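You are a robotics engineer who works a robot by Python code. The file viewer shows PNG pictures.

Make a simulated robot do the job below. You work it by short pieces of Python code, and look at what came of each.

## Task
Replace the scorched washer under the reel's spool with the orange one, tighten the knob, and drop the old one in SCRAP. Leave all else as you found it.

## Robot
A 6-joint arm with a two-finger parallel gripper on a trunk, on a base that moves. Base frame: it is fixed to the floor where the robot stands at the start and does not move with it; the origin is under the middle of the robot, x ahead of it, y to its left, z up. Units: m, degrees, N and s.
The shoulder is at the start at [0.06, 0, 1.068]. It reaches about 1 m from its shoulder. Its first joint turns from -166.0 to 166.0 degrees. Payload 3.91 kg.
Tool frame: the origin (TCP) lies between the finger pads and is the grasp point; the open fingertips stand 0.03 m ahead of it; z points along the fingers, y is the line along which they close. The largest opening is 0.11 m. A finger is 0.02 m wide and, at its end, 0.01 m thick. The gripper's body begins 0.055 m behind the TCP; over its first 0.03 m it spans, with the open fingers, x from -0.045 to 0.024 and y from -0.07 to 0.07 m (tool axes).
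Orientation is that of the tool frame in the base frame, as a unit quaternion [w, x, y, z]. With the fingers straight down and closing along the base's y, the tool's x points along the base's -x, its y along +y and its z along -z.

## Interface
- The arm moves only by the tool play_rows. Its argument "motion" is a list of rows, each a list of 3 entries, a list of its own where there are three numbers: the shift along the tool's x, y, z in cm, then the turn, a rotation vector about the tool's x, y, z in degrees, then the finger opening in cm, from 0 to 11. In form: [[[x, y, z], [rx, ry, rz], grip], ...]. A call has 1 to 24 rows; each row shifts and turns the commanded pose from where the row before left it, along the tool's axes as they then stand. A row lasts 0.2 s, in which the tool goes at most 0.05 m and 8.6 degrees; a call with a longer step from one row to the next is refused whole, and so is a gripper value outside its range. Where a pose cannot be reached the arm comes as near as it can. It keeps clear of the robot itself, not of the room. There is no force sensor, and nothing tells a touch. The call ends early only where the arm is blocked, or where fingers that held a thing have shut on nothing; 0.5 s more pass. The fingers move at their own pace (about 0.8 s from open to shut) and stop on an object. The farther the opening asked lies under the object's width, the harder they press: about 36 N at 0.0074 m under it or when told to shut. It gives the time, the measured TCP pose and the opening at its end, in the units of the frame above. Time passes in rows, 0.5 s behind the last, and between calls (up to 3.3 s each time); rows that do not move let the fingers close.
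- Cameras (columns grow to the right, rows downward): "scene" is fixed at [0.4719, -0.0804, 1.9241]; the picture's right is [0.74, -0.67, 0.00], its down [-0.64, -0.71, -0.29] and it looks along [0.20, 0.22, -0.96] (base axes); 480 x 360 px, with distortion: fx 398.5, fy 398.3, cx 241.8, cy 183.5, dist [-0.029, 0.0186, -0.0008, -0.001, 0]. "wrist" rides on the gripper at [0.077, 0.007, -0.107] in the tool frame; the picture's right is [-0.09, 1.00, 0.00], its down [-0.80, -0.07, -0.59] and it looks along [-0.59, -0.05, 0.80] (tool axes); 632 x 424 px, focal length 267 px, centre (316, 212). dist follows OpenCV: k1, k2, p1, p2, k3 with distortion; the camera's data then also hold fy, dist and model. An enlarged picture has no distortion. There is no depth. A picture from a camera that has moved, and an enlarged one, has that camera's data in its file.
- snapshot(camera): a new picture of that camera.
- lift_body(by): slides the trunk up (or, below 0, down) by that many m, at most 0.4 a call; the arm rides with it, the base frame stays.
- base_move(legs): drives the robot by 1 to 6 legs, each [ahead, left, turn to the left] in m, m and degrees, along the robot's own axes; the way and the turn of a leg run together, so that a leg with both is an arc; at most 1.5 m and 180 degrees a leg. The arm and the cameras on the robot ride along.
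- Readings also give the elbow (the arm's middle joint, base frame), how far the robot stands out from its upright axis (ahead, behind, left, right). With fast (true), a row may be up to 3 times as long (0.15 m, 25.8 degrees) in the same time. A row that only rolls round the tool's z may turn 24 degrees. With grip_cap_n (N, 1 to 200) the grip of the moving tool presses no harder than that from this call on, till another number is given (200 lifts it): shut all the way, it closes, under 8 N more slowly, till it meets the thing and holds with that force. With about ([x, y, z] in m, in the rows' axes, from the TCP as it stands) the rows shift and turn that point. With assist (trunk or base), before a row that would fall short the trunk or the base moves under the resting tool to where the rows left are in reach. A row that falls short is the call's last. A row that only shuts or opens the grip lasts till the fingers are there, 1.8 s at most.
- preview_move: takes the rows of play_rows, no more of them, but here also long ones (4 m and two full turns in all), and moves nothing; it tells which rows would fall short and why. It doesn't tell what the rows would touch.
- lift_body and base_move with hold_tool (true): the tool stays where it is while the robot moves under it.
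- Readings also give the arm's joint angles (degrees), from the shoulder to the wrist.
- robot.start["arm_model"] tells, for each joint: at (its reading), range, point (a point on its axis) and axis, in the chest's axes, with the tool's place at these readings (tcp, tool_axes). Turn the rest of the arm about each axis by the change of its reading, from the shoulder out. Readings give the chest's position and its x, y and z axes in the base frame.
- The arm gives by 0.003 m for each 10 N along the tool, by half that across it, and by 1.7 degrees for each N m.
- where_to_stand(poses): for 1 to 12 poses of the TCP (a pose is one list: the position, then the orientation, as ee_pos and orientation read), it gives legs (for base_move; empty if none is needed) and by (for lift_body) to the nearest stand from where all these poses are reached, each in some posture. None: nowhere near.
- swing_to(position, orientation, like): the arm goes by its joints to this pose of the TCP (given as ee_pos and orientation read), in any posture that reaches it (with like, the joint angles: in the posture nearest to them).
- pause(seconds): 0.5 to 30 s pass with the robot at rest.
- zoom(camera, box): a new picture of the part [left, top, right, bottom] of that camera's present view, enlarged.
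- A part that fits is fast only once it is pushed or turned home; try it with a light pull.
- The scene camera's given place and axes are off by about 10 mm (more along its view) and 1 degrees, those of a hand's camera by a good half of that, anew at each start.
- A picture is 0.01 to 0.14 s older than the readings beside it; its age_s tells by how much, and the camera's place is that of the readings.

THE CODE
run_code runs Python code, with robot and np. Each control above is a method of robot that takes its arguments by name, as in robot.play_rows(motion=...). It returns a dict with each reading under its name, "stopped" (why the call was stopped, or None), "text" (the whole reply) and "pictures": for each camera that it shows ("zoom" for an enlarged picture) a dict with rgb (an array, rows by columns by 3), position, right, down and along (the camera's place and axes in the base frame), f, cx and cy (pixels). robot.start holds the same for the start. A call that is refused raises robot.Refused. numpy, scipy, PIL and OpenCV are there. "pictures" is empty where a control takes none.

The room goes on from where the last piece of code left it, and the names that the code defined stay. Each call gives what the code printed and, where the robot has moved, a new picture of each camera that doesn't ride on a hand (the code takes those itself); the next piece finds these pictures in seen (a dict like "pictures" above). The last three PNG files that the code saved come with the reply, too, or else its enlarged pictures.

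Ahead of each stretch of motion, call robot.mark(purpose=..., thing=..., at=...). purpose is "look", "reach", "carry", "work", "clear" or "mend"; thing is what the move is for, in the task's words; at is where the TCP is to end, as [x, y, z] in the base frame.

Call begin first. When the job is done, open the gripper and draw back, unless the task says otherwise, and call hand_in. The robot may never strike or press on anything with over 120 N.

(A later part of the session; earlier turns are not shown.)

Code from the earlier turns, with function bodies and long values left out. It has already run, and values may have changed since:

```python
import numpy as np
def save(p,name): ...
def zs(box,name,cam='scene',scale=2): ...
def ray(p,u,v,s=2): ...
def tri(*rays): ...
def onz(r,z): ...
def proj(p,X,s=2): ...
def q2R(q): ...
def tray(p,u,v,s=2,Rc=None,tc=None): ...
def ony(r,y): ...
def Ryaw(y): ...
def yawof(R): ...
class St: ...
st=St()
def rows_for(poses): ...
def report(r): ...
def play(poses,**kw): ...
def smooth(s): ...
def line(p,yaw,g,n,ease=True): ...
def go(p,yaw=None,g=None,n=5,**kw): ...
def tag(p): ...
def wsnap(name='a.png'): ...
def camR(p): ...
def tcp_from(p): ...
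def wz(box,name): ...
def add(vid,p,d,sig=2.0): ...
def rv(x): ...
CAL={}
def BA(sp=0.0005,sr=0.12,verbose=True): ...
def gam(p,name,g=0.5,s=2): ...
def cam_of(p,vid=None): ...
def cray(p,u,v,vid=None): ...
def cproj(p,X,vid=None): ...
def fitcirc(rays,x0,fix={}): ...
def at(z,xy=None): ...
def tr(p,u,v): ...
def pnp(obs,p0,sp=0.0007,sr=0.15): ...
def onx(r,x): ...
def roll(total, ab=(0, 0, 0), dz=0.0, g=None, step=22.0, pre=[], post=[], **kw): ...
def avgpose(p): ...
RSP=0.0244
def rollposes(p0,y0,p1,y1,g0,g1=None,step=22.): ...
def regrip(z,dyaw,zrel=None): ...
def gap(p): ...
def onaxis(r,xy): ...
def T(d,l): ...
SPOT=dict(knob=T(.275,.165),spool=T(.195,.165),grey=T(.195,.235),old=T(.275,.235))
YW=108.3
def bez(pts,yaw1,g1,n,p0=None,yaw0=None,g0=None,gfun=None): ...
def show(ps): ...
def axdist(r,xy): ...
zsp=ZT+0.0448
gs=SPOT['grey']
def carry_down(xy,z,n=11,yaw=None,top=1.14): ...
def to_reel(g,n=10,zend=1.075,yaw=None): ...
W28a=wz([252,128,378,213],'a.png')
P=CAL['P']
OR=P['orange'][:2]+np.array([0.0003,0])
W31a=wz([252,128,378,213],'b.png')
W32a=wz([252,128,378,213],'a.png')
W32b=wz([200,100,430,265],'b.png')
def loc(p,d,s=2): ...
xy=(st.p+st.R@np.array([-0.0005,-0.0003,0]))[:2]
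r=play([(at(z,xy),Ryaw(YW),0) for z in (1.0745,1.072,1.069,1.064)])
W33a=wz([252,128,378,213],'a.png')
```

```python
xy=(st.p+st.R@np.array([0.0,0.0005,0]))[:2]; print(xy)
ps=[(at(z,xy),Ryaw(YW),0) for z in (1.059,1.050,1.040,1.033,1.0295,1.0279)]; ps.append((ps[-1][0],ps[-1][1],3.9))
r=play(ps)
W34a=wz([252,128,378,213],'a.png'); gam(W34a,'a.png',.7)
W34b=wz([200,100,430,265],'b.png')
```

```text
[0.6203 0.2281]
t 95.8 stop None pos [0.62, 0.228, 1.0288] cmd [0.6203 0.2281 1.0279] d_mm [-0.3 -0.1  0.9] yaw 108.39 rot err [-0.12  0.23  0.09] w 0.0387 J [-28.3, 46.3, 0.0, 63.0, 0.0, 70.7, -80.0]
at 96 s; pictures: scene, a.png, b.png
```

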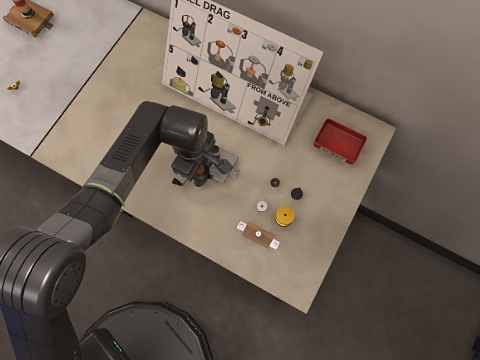

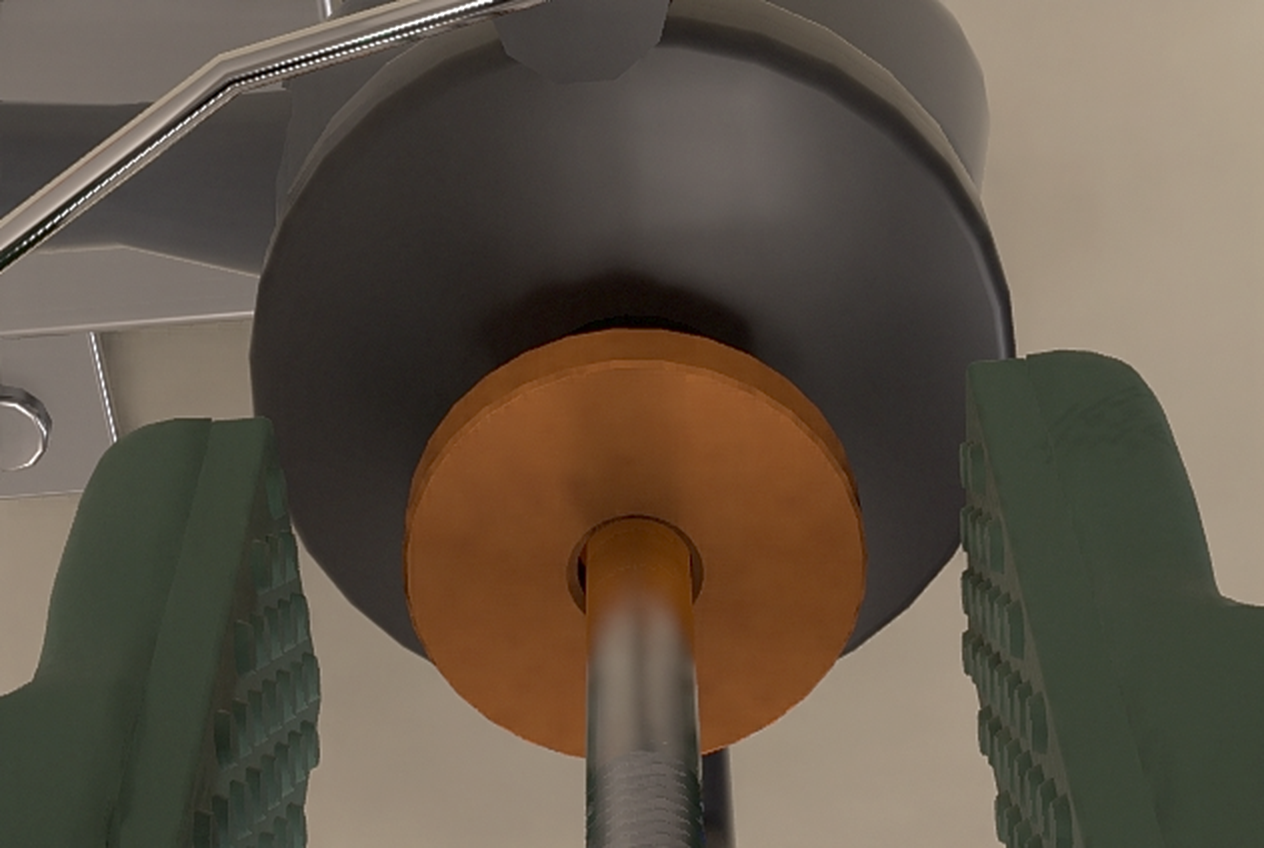

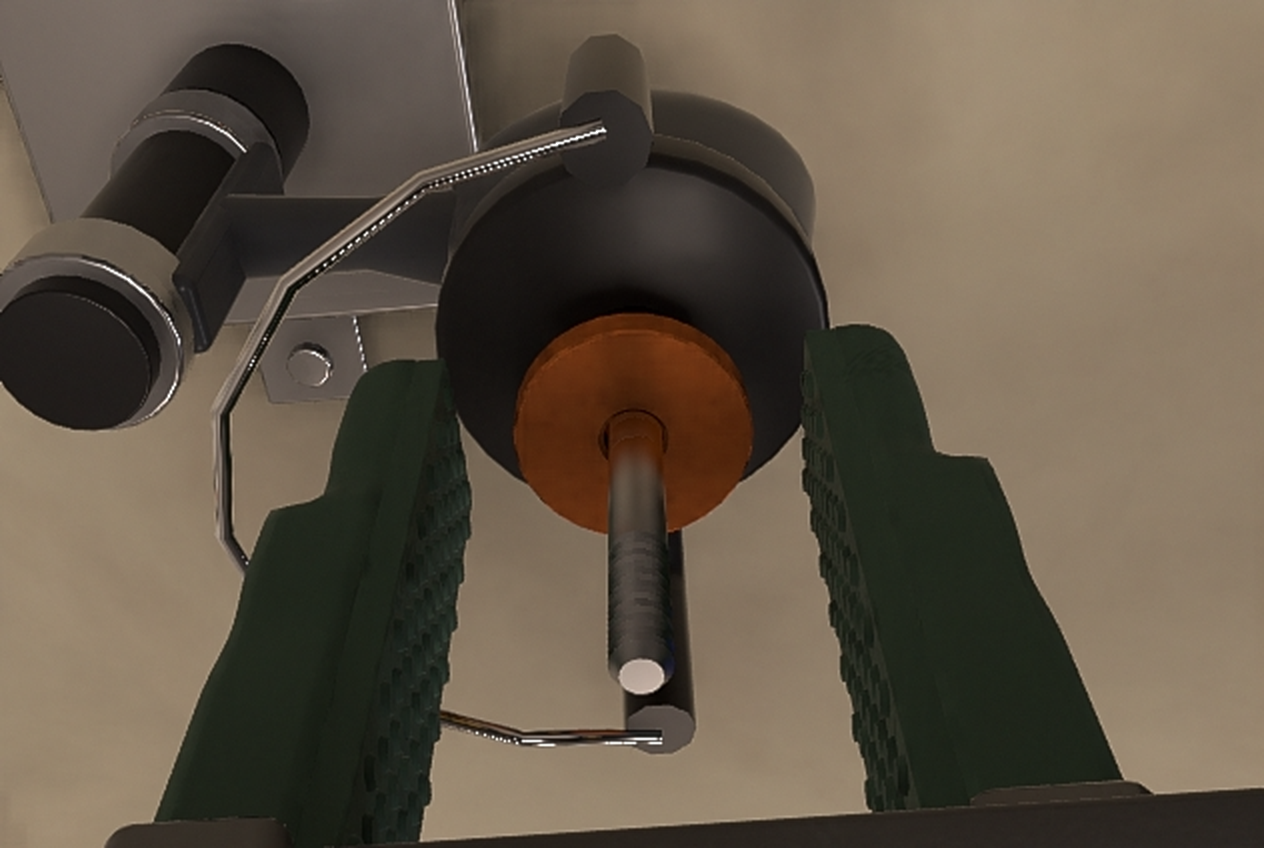

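```python
def from_reel(xy,z,g,n=10,zs_=(1.036,1.055,1.078),yaw=None,g0=None):
    yaw=YW if yaw is None else yaw; c=st.p[:2]; g0=st.g if g0 is None else g0
    ps=[(at(q,c),st.R,g0) for q in zs_]
    ps+=bez([at(zs_[-1]+0.035,c+(xy-c)*.15),at(1.15,xy),at(z+0.014,xy)],yaw,g,n,p0=ps[-1][0],g0=g0)+[(at(z+.004,xy),Ryaw(yaw),g),(at(z,xy),Ryaw(yaw),g)]
    return ps
gxy=gs+(Ryaw(YW)@np.array([0.0003,-0.0004,0]))[:2]
robot.mark(purpose='reach',thing='steel washer',at=list(at(0.8895,gxy)))
ps=from_reel(gxy,0.8895,3.9); show(ps); r=play(ps)
W35a=wz([252,128,378,213],'a.png'); gam(W35a,'a.png',.7); print(tcp_from(W35a)[0])
```

```text
[0.6203 0.2281 1.036 ] r 0.000 108.3 3.9
[0.6203 0.2281 1.055 ] r 0.000 108.3 3.9
[0.6203 0.2281 1.078 ] r 0.000 108.3 3.9
[0.626  0.2167 1.0894] r 0.013 108.3 3.9
[0.6372 0.1945 1.1001] r 0.037 108.3 3.9
[0.6528 0.1636 1.1027] r 0.072 108.3 3.9
[0.6695 0.1305 1.0892] r 0.109 108.3 3.9
[0.6828 0.1042 1.0591] r 0.139 108.3 3.9
[0.691 0.088 1.021] r 0.157 108.3 3.9
[0.6953 0.0793 0.9824] r 0.166 108.3 3.9
[0.6973 0.0754 0.9479] r 0.171 108.3 3.9
[0.698  0.074  0.9207] r 0.172 108.3 3.9
[0.6981 0.0738 0.9035] r 0.173 108.3 3.9
[0.6981 0.0738 0.8935] r 0.173 108.3 3.9
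[0.6981 0.0738 0.8895] r 0.173 108.3 3.9
t 99.3 stop None pos [0.6971, 0.0726, 0.8904] cmd [0.6981 0.0738 0.8895] d_mm [-1.  -1.2  0.9] yaw 108.39 rot err [-0.03  0.16  0.09] w 0.0387 J [-12.4, 60.8, 0.0, 59.6, 0.0, 59.7, -95.9]
[0.6983 0.0729 0.8903]
at 99 s; pictures: scene, a.png
```

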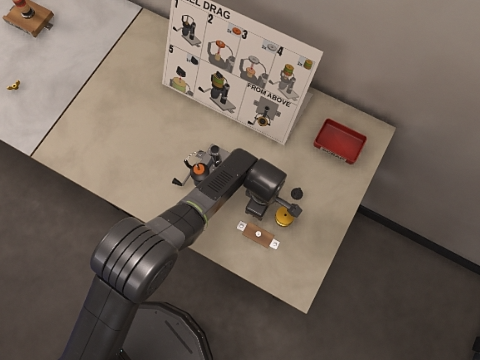

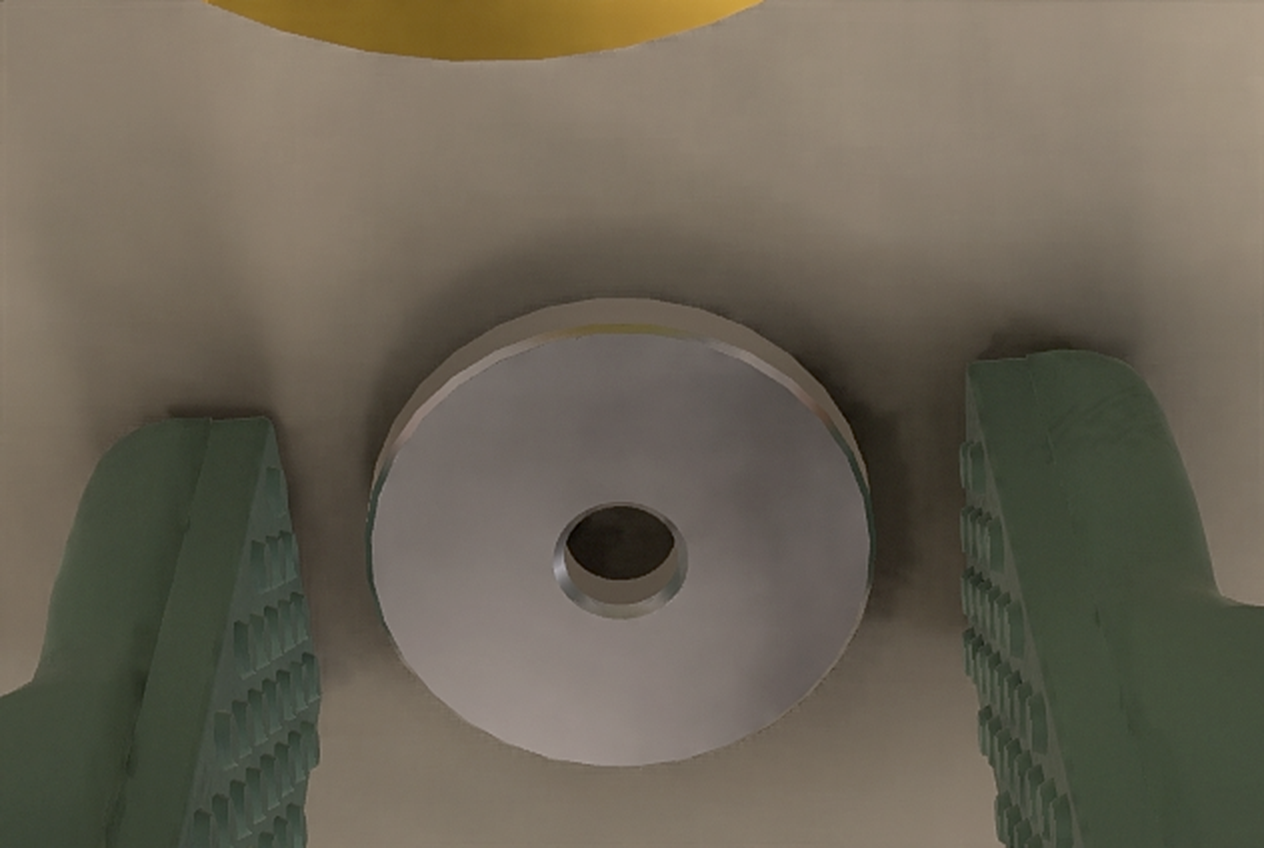

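```python
r=play([(st.p,st.R,0.0)])
AXc=np.array([0.6204,0.2282])
if 0.026<r['width']<0.031:
    robot.mark(purpose='carry',thing='steel washer',at=list(at(1.033)))
    ps=[(at(0.896,gxy),Ryaw(YW),0)]+bez([at(1.15,gxy),at(1.16,AXc),at(1.085,AXc)],YW,0,10,p0=at(0.896,gxy))+[(at(1.0775,AXc),Ryaw(YW),0)]
    r=play(ps)
W36a=wz([252,128,378,213],'a.png'); gam(W36a,'a.png',.7)
W36b=wz([200,100,430,265],'b.png'); print(tcp_from(W36a)[0])
```

```text
t 100.6 stop None pos [0.6971, 0.0731, 0.8908] cmd [0.6981 0.0738 0.8895] d_mm [-1.  -0.7  1.3] yaw 108.39 rot err [0.16 0.03 0.09] w 0.0283 J [-12.4, 60.7, 0.0, 59.7, 0.2, 59.5, -96.1]
t 103.5 stop None pos [0.6204, 0.2279, 1.0769] cmd [0.6204 0.2282 1.0775] d_mm [ 0.  -0.3 -0.6] yaw 108.23 rot err [ 0.07  0.09 -0.07] w 0.0283 J [-28.4, 43.5, 0.0, 59.6, 0.0, 76.8, -79.9]
[0.6208 0.2286 1.0783]
at 103 s; pictures: scene, a.png, b.png
```

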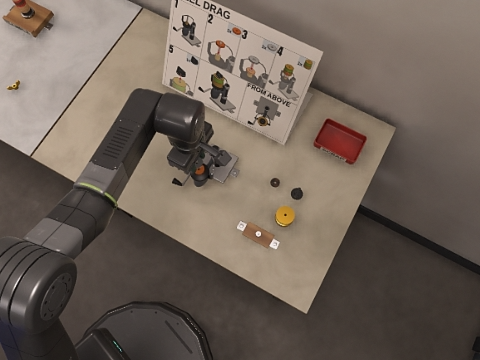

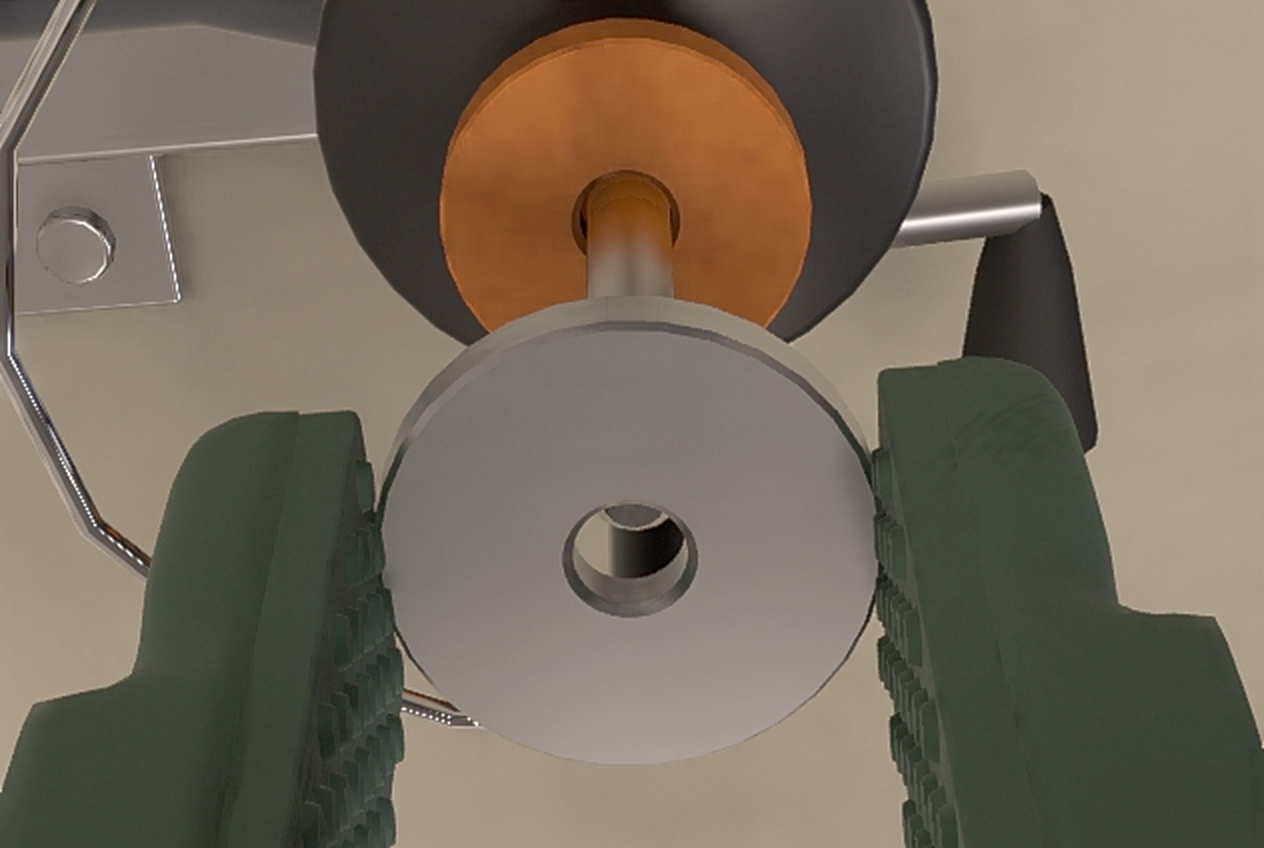

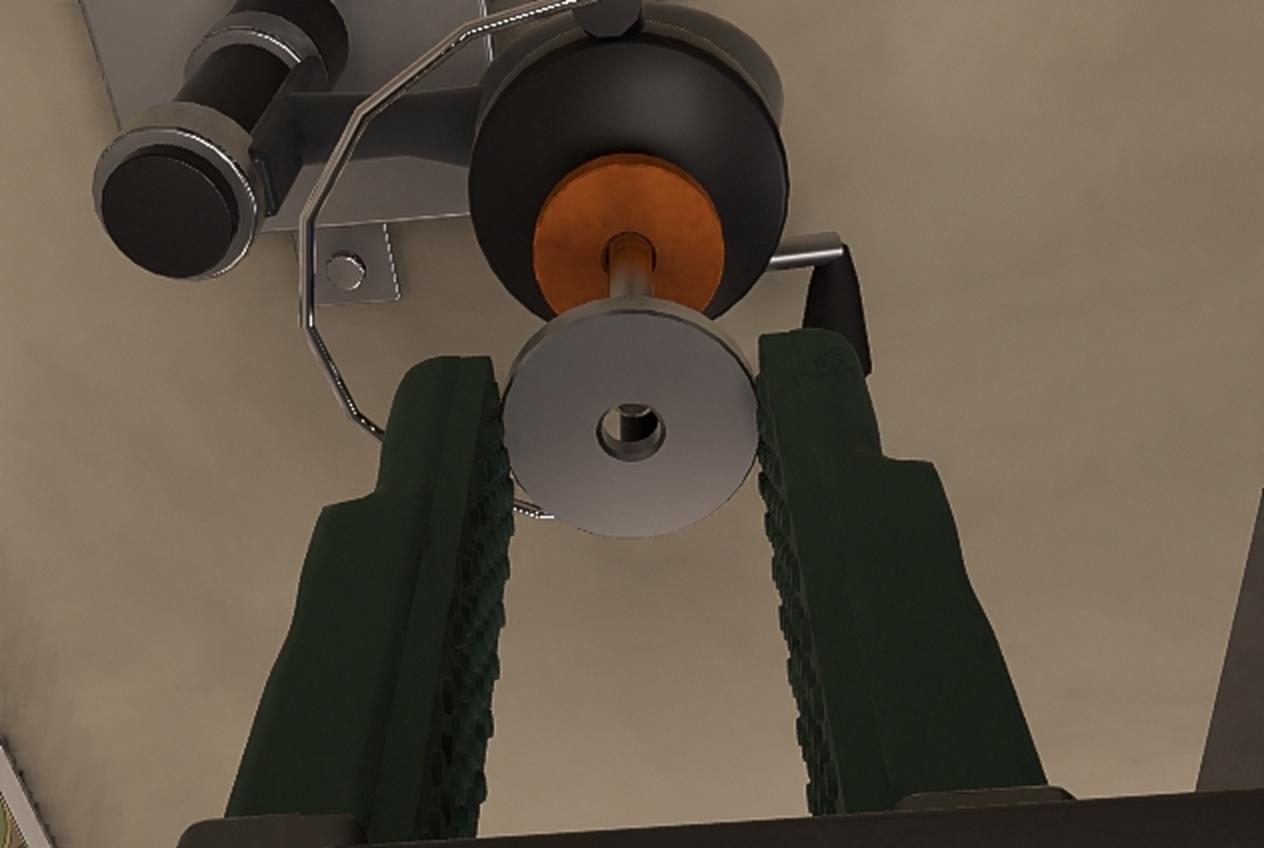

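```python
x=loc(W36b,dict(b7=(465,32),b6=(361,114),b5=(308,222),b4=(308,325),b3=(355,415),lbolt=(345,271),post=(166,217)))
d=np.array([x[0]-0.0004,x[1]+0.0002,0]); print(d)
assert np.linalg.norm(d)<0.0015
xy=(st.p+st.R@d*0.7)[:2]; print(xy)
r=play([(at(z,xy),Ryaw(YW),0) for z in (1.0755,1.073,1.070,1.065)])
W37a=wz([252,128,378,213],'a.png'); gam(W37a,'a.png',.7)
```

```text
pnp [0.6202 0.2286 1.0782] vs cmd mm [-0.2   0.41  0.68] [ 0.06  0.05 -0.13] cost 2.8
shaft in tool [0.0004 0.0004 0.0336]
[0.     0.0006 0.    ]
[0.62   0.2281]
t 104.7 stop None pos [0.6187, 0.228, 1.0665] cmd [0.62   0.2281 1.065 ] d_mm [-1.3 -0.1  1.5] yaw 108.23 rot err [ 0.    0.   -0.07] w 0.0283 J [-28.4, 44.0, 0.0, 60.7, 0.0, 75.2, -79.9]
at 105 s; pictures: scene, a.png
```

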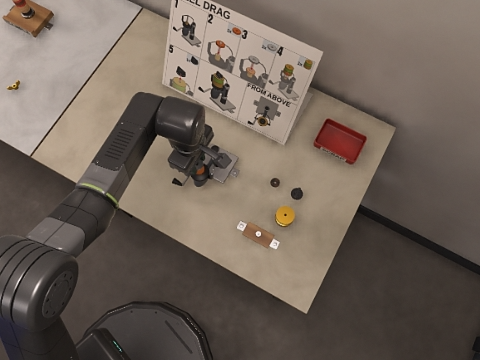

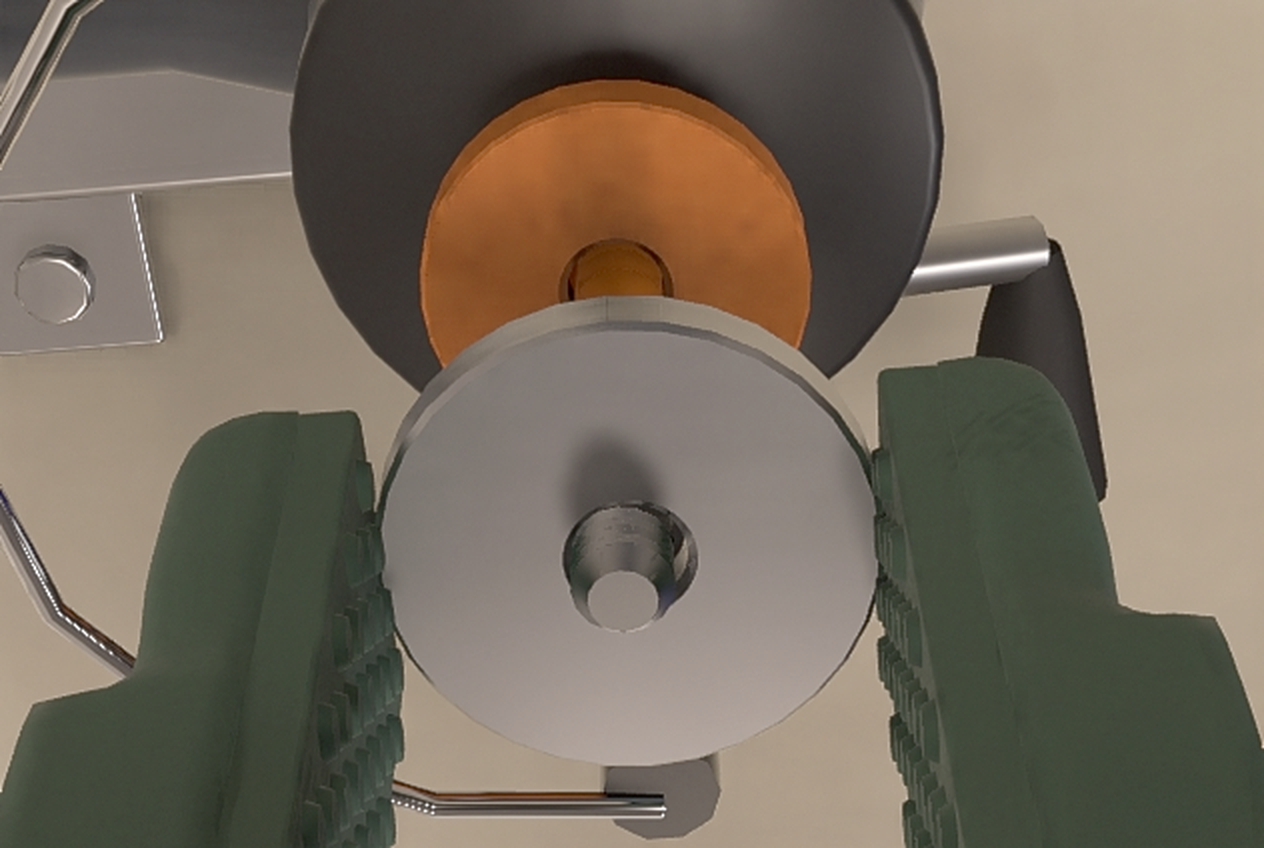

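```python
xy=(st.p+st.R@np.array([0.0,-0.0003,0]))[:2]; print(xy)
ps=[(at(z,xy),Ryaw(YW),0) for z in (1.060,1.052,1.044,1.038,1.0345,1.0328)]; ps.append((ps[-1][0],ps[-1][1],4.0))
r=play(ps)
W38a=wz([262,132,368,203],'a.png'); gam(W38a,'a.png',.7)
W38b=wz([200,100,430,265],'b.png')
```

```text
[0.6203 0.2282]
t 106.7 stop None pos [0.6206, 0.2288, 1.0335] cmd [0.6203 0.2282 1.0328] d_mm [0.3 0.6 0.7] yaw 108.23 rot err [-0.09  0.07 -0.07] w 0.0405 J [-28.4, 46.0, 0.0, 62.8, 0.0, 71.3, -79.9]
at 107 s; pictures: scene, a.png, b.png
```

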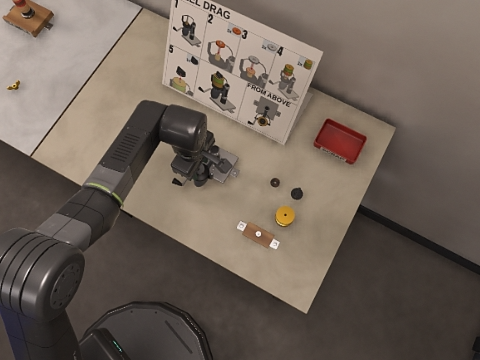

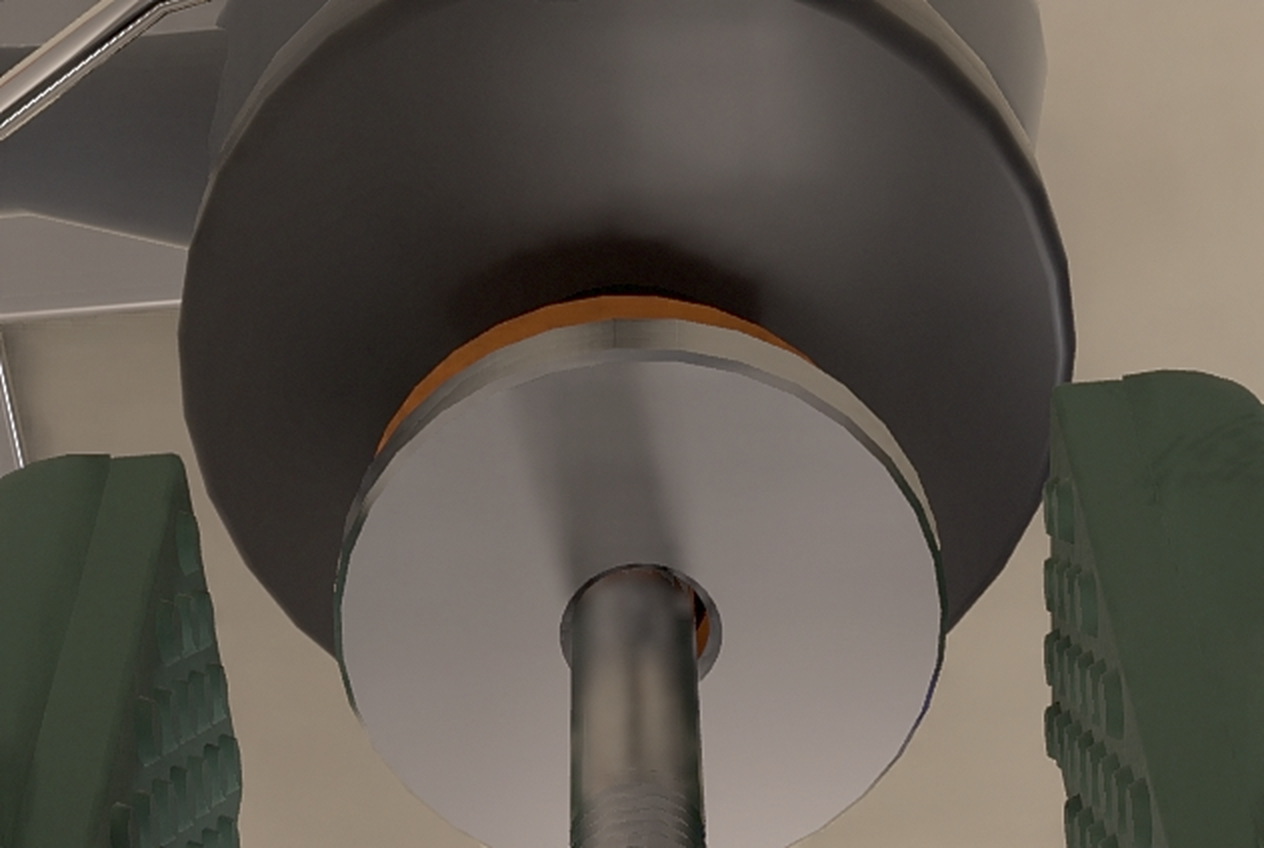

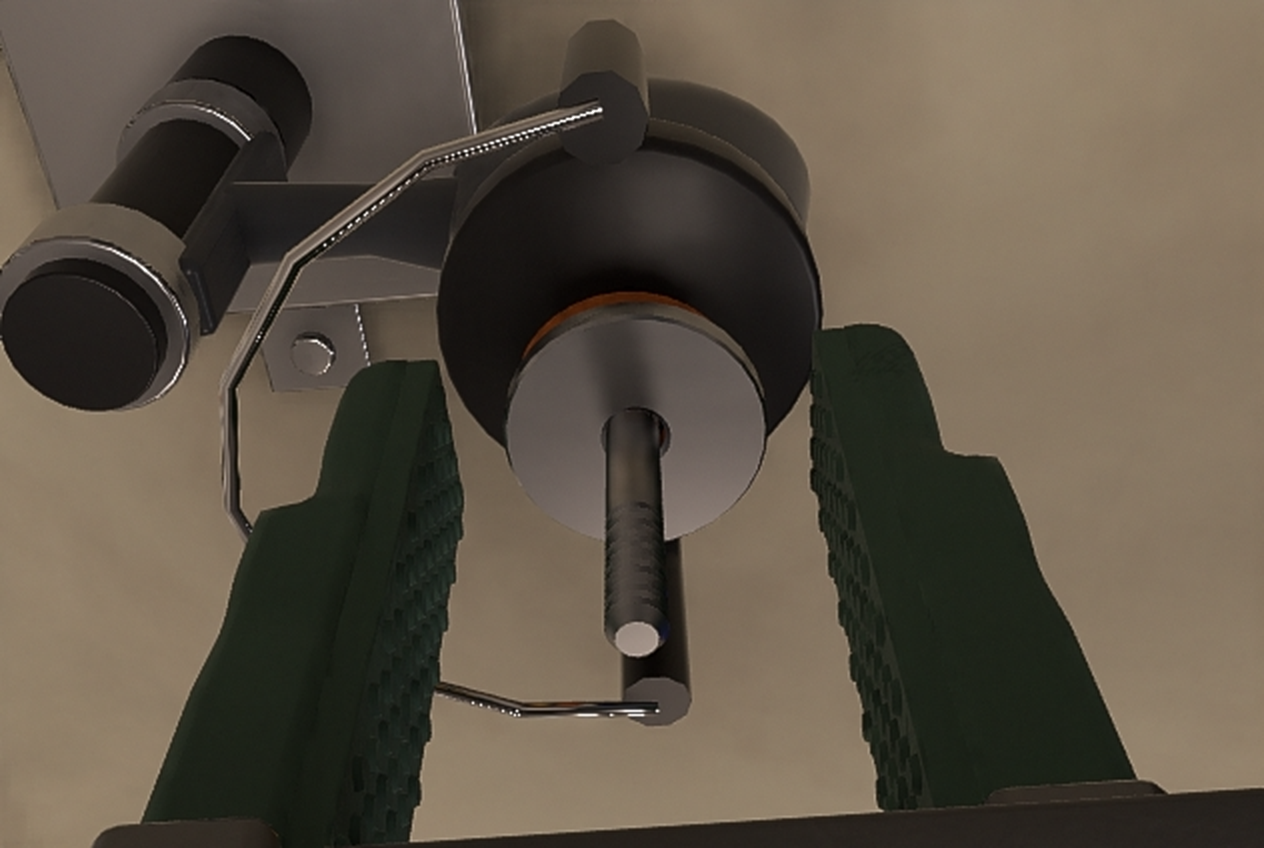

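```python
s=SPOT['spool']; sxy=s+(Ryaw(YW)@np.array([0.0004,0,0]))[:2]
robot.mark(purpose='reach',thing='spool',at=list(at(zsp-0.0005,sxy)))
ps=from_reel(sxy,zsp+0.032,5.9,n=10,zs_=(1.040,1.057,1.078))[:-2]+[(at(zsp+q,sxy),Ryaw(YW),5.9) for q in (0.028,0.013,0.004,-0.0005)]; show(ps); r=play(ps)
W39a=wz([200,100,430,265],'a.png'); print(tcp_from(W39a)[0])
```

```text
[0.6203 0.2282 1.04  ] r 0.000 108.3 4.0
[0.6203 0.2282 1.057 ] r 0.000 108.3 4.0
[0.6203 0.2282 1.078 ] r 0.000 108.3 4.0
[0.6266 0.2143 1.0881] r 0.015 108.3 4.3
[0.6377 0.1894 1.0983] r 0.042 108.3 4.6
[0.6527 0.1561 1.1048] r 0.079 108.3 4.9
[0.6701 0.1173 1.1043] r 0.121 108.3 5.1
[0.688  0.0776 1.0927] r 0.165 108.3 5.4
[0.7033 0.0436 1.0675] r 0.202 108.3 5.7
[0.7132 0.0216 1.0326] r 0.226 108.3 5.9
[0.7179 0.0112 0.9974] r 0.238 108.3 5.9
[0.7195 0.0076 0.9685] r 0.242 108.3 5.9
[0.7197 0.0071 0.9502] r 0.242 108.3 5.9
[0.7197 0.0071 0.9322] r 0.242 108.3 5.9
[0.7197 0.0071 0.9172] r 0.242 108.3 5.9
[0.7197 0.0071 0.9082] r 0.242 108.3 5.9
[0.7197 0.0071 0.9037] r 0.242 108.3 5.9
t 110.9 stop None pos [0.7189, 0.0084, 0.9056] cmd [0.7197 0.0071 0.9037] d_mm [-0.8  1.3  1.9] yaw 108.23 rot err [-0.05  0.32 -0.07] w 0.0574 J [-6.3, 61.7, 0.0, 54.6, 0.1, 64.0, -102.1]
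[0.7206 0.0078 0.905 ]
at 111 s; pictures: scene, a.png
```

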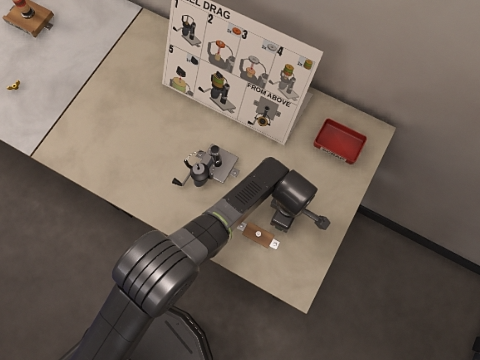

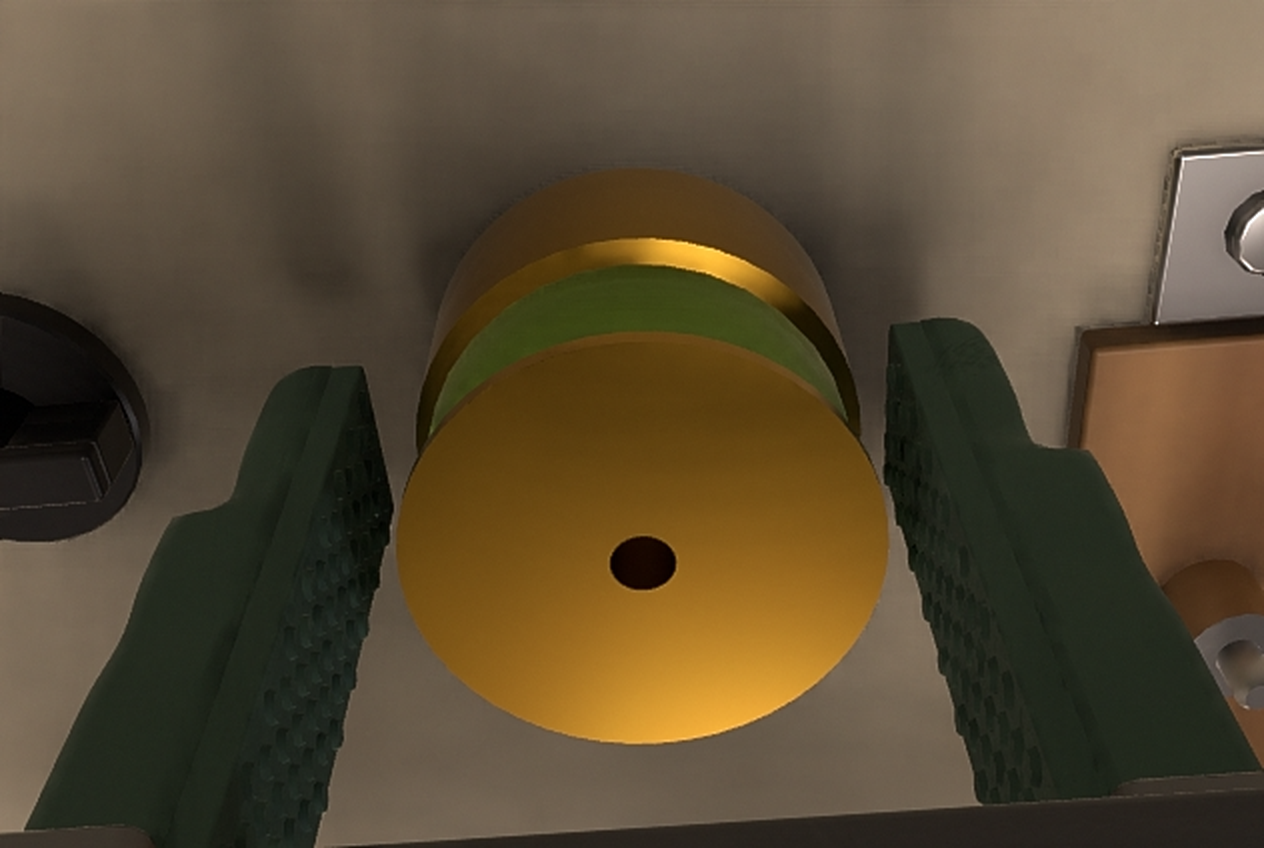

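```python
r=play([(st.p,st.R,0.0)],grip_cap_n=25)
AXc=np.array([0.6204,0.2282])
if 0.045<r['width']<0.05:
    robot.mark(purpose='carry',thing='spool',at=list(at(1.0335)))
    ps=[(at(0.911,sxy),Ryaw(YW),0)]+bez([at(1.17,sxy),at(1.18,AXc),at(1.103,AXc)],YW,0,11,p0=at(0.911,sxy))+[(at(z,AXc),Ryaw(YW),0) for z in (1.089,1.080,1.0755)]
    show(ps); r=play(ps)
W40a=wz([252,128,378,213],'a.png'); gam(W40a,'a.png',.7)
W40b=wz([200,100,430,265],'b.png'); print(tcp_from(W40a)[0])
W40c=wz([190,30,380,180],'c.png')
```

```text
t 112.4 stop None pos [0.7198, 0.0078, 0.9043] cmd [0.7197 0.0071 0.9037] d_mm [0.1 0.7 0.6] yaw 108.39 rot err [ 0.03 -0.16  0.09] w 0.0478 J [-6.4, 61.5, 0.0, 55.2, 0.0, 63.0, -102.0]
[0.7197 0.0071 0.911 ] r 0.242 108.3 0.0
[0.7195 0.0075 0.9304] r 0.242 108.3 0.0
[0.7184 0.01   0.9605] r 0.239 108.3 0.0
[0.7153 0.017  0.9984] r 0.231 108.3 0.0
[0.7089 0.0312 1.0403] r 0.216 108.3 0.0
[0.6983 0.0547 1.0811] r 0.190 108.3 0.0
[0.6835 0.0877 1.1148] r 0.154 108.3 0.0
[0.6659 0.1269 1.1368] r 0.111 108.3 0.0
[0.648  0.1669 1.145 ] r 0.067 108.3 0.0
[0.6324 0.2015 1.1392] r 0.029 108.3 0.0
[0.6226 0.2233 1.1213] r 0.005 108.3 0.0
[0.6204 0.2282 1.103 ] r 0.000 108.3 0.0
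[0.6204 0.2282 1.089 ] r 0.000 108.3 0.0
[0.6204 0.2282 1.08  ] r 0.000 108.3 0.0
[0.6204 0.2282 1.0755] r 0.000 108.3 0.0
t 116.3 stop None pos [0.6184, 0.2288, 1.0763] cmd [0.6204 0.2282 1.0755] d_mm [-2.   0.6  0.8] yaw 108.23 rot err [ 0.07  0.09 -0.07] w 0.0478 J [-28.4, 43.6, 0.0, 59.7, 0.1, 76.7, -80.0]
[0.621  0.2293 1.0757]
at 116 s; pictures: scene, a.png, b.png, c.png
```

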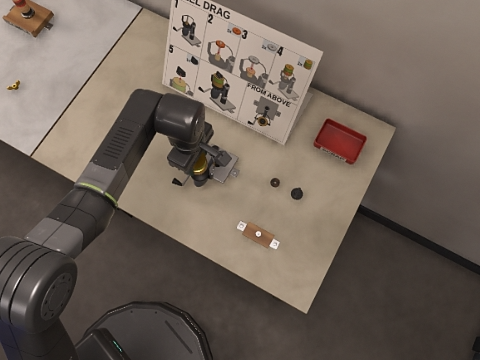

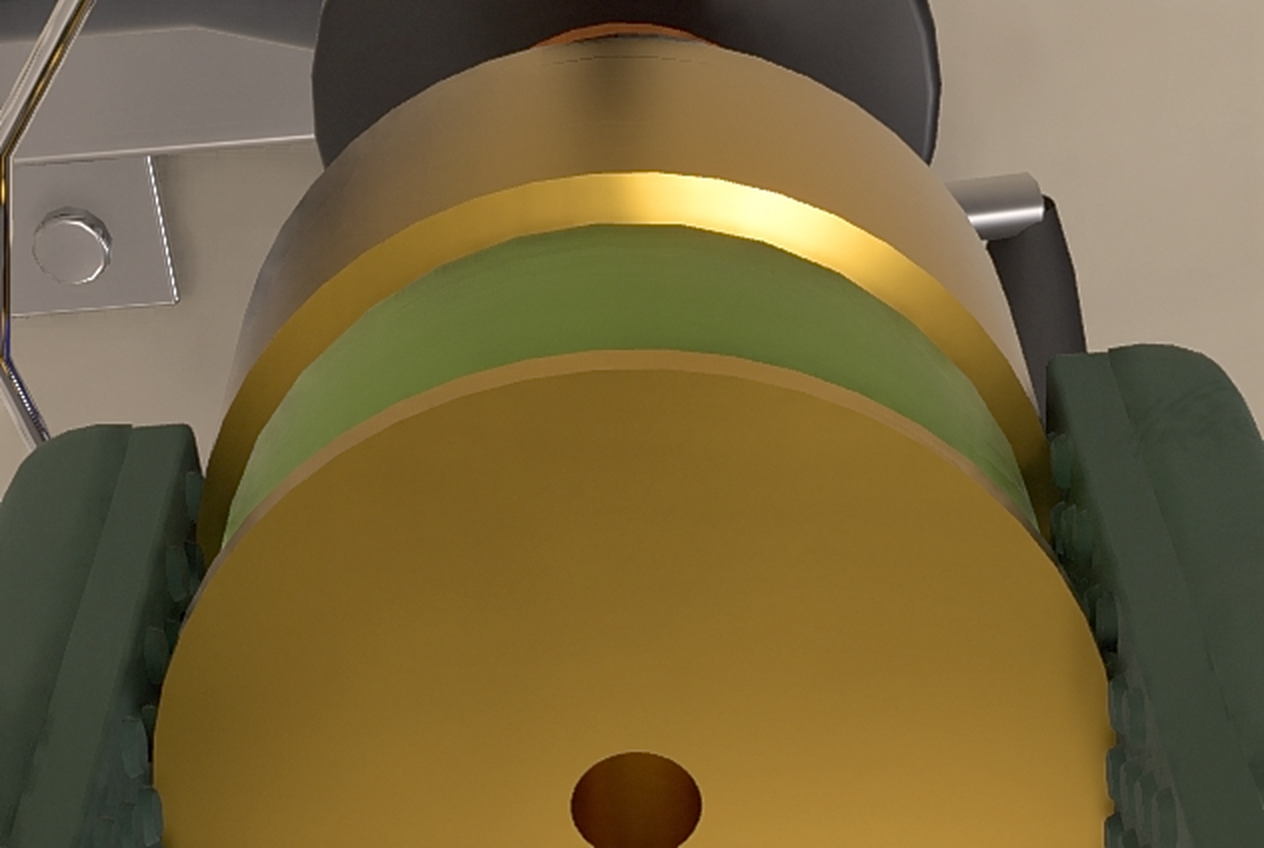

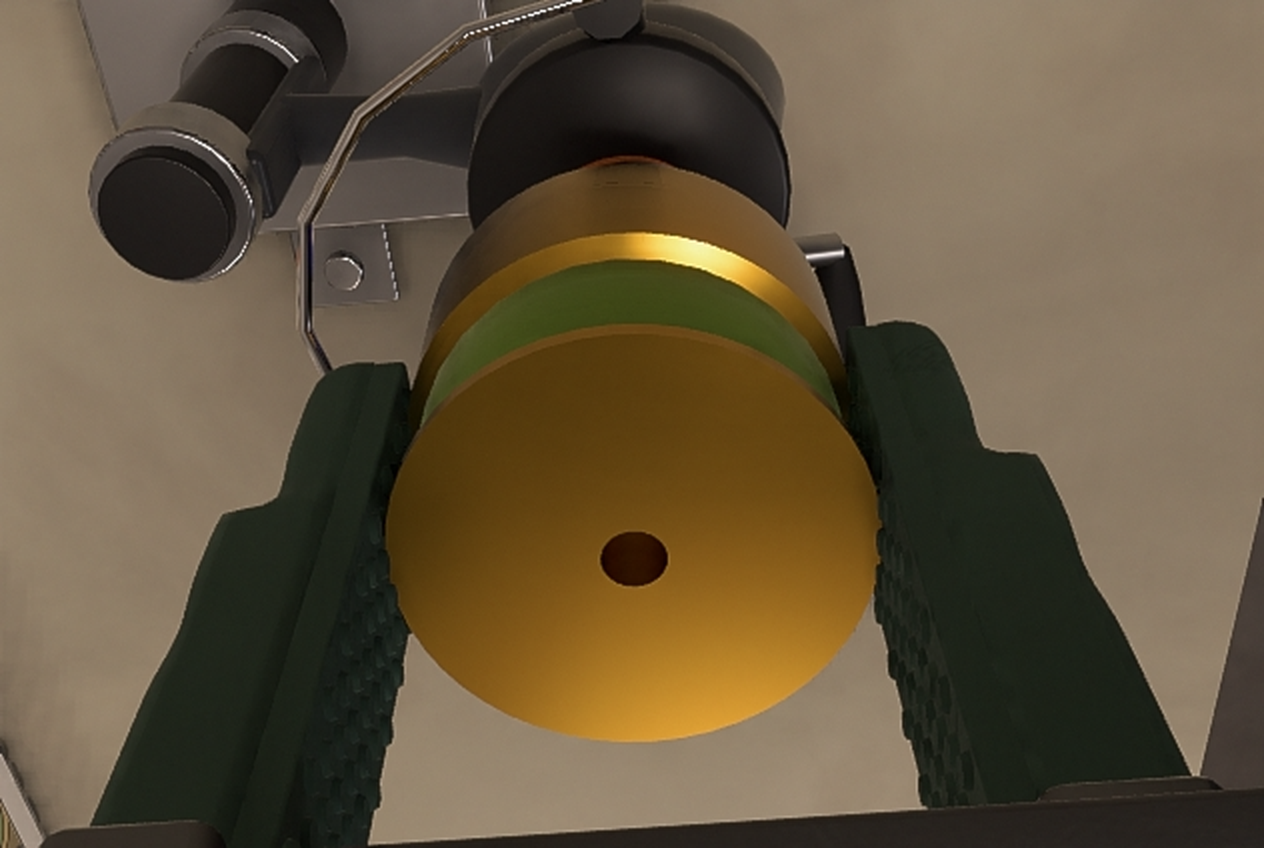

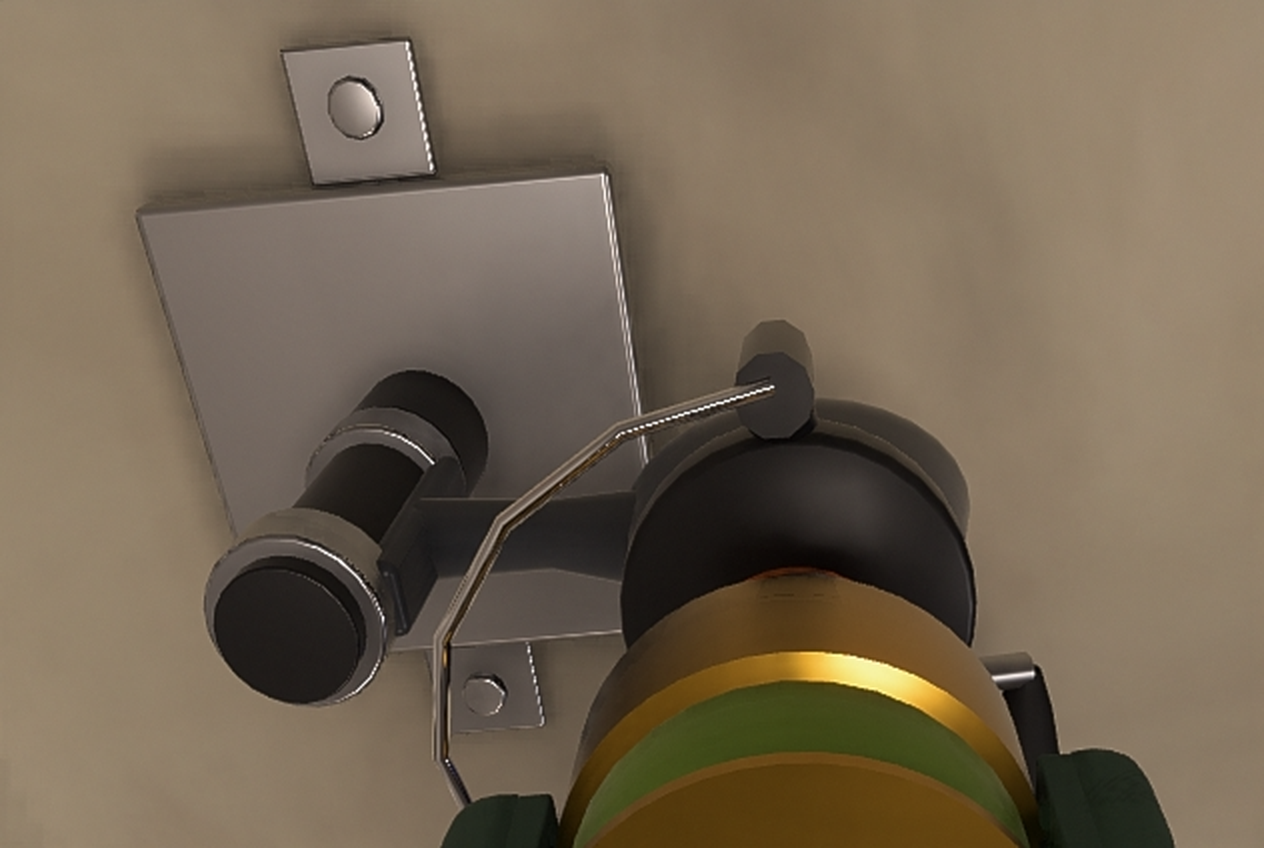

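```python
x=loc(W40c,dict(b8=(773,386),b7=(618,432),b6=(501,524),b5=(441,642),b4=(440,760),lbolt=(484,695),armR=(775,396),post=(287,635),rbolt=(355,107),pc_near=(607,173),pc_far=(138,213),rtab1=(410,39),rtab2=(281,50)))
c,e=fitcirc([tr(W40b,u,v) for u,v in [(386,525),(882,515),(630,334),(635,742),(420,430),(845,426)]],[0,0,.002,.0243],{3:RSP}); print(c,e)
t,R=CAL['T'][19]; print('ref shaft in tool',R.T@(P['shaft']-t))
d=np.array([x[0]-0.0007,x[1]-0.0001,0]); print(d)
assert np.linalg.norm(d)<0.0015
xy=(st.p+st.R@d*0.5)[:2]; print(xy)
r=play([(at(z,xy),Ryaw(YW),0) for z in (1.073,1.0705,1.068,1.064)])
W41b=wz([200,100,430,265],'b.png'); print(tcp_from(W41b)[0])
```

```text
pnp [0.6201 0.2289 1.0762] vs cmd mm [-0.35  0.71  0.65] [ 0.08 -0.01 -0.02] cost 2.0
shaft in tool [0.0008 0.0003 0.0316]
[0.0009 0.0001 0.0013 0.0244] 0.099
ref shaft in tool [-0.0001 -0.     -0.0101]
[0.0001 0.0002 0.    ]
[0.6203 0.2281]
t 117.4 stop None pos [0.6202, 0.228, 1.0657] cmd [0.6203 0.2281 1.064 ] d_mm [-0.1 -0.1  1.7] yaw 108.23 rot err [ 0.07  0.09 -0.07] w 0.0478 J [-28.4, 44.2, 0.0, 60.5, 0.1, 75.3, -80.0]
[0.6205 0.2285 1.065 ]
at 117 s; pictures: scene, b.png
```

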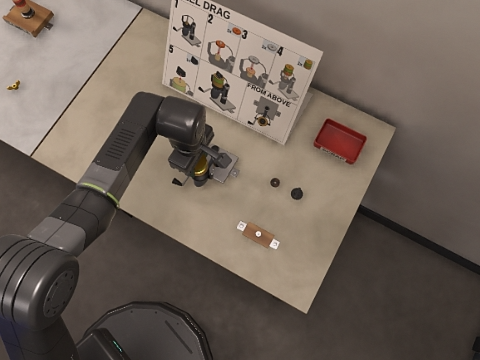

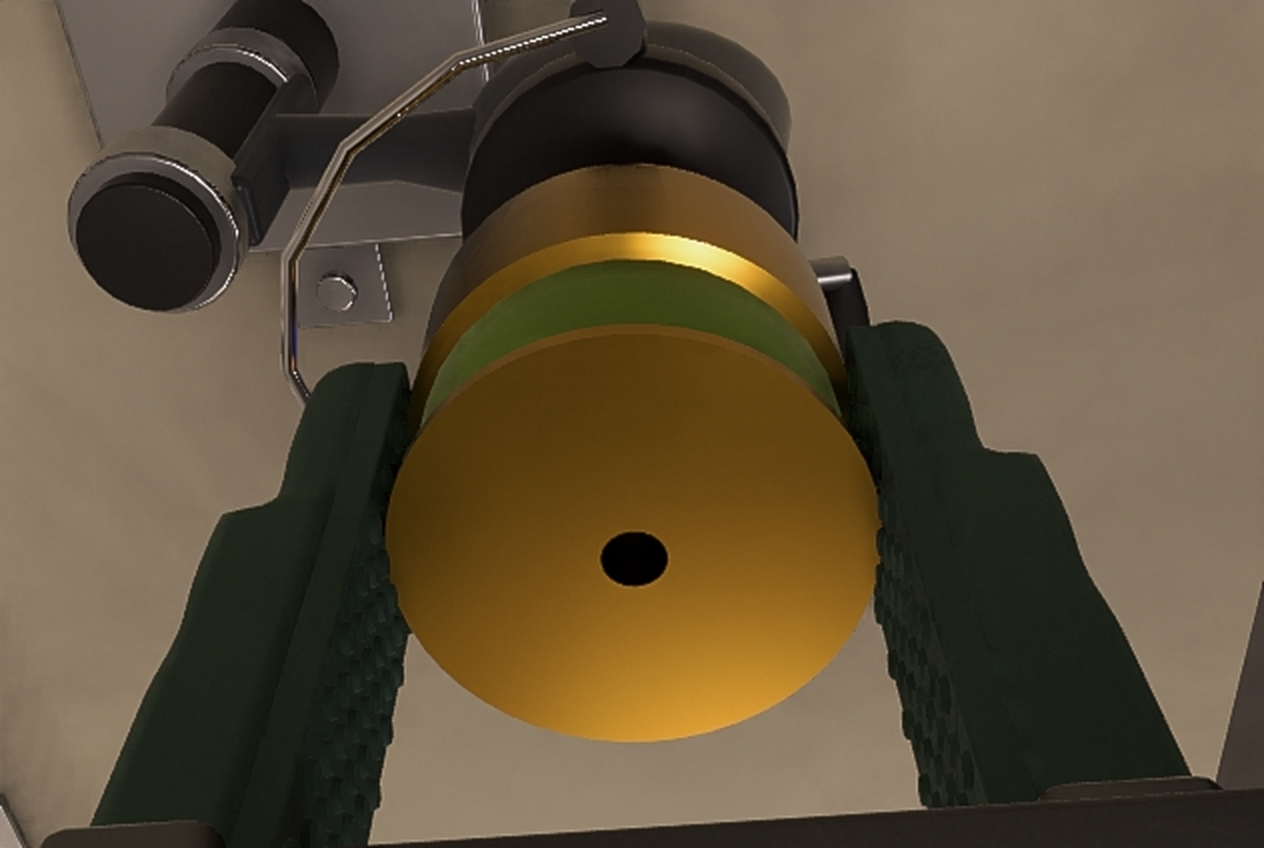

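```python
r=play([(at(z,xy),Ryaw(YW),0) for z in (1.059,1.051,1.043,1.037,1.034,1.0320)])
W42b=wz([200,100,430,265],'b.png'); print(tcp_from(W42b)[0])
```

```text
t 119.0 stop None pos [0.6185, 0.228, 1.0341] cmd [0.6203 0.2281 1.032 ] d_mm [-1.8 -0.1  2.1] yaw 108.23 rot err [ 0.07  0.09 -0.07] w 0.0478 J [-28.3, 45.9, 0.0, 62.8, 0.1, 71.3, -80.1]
[0.6196 0.2283 1.0341]
at 119 s; pictures: scene, b.png
```

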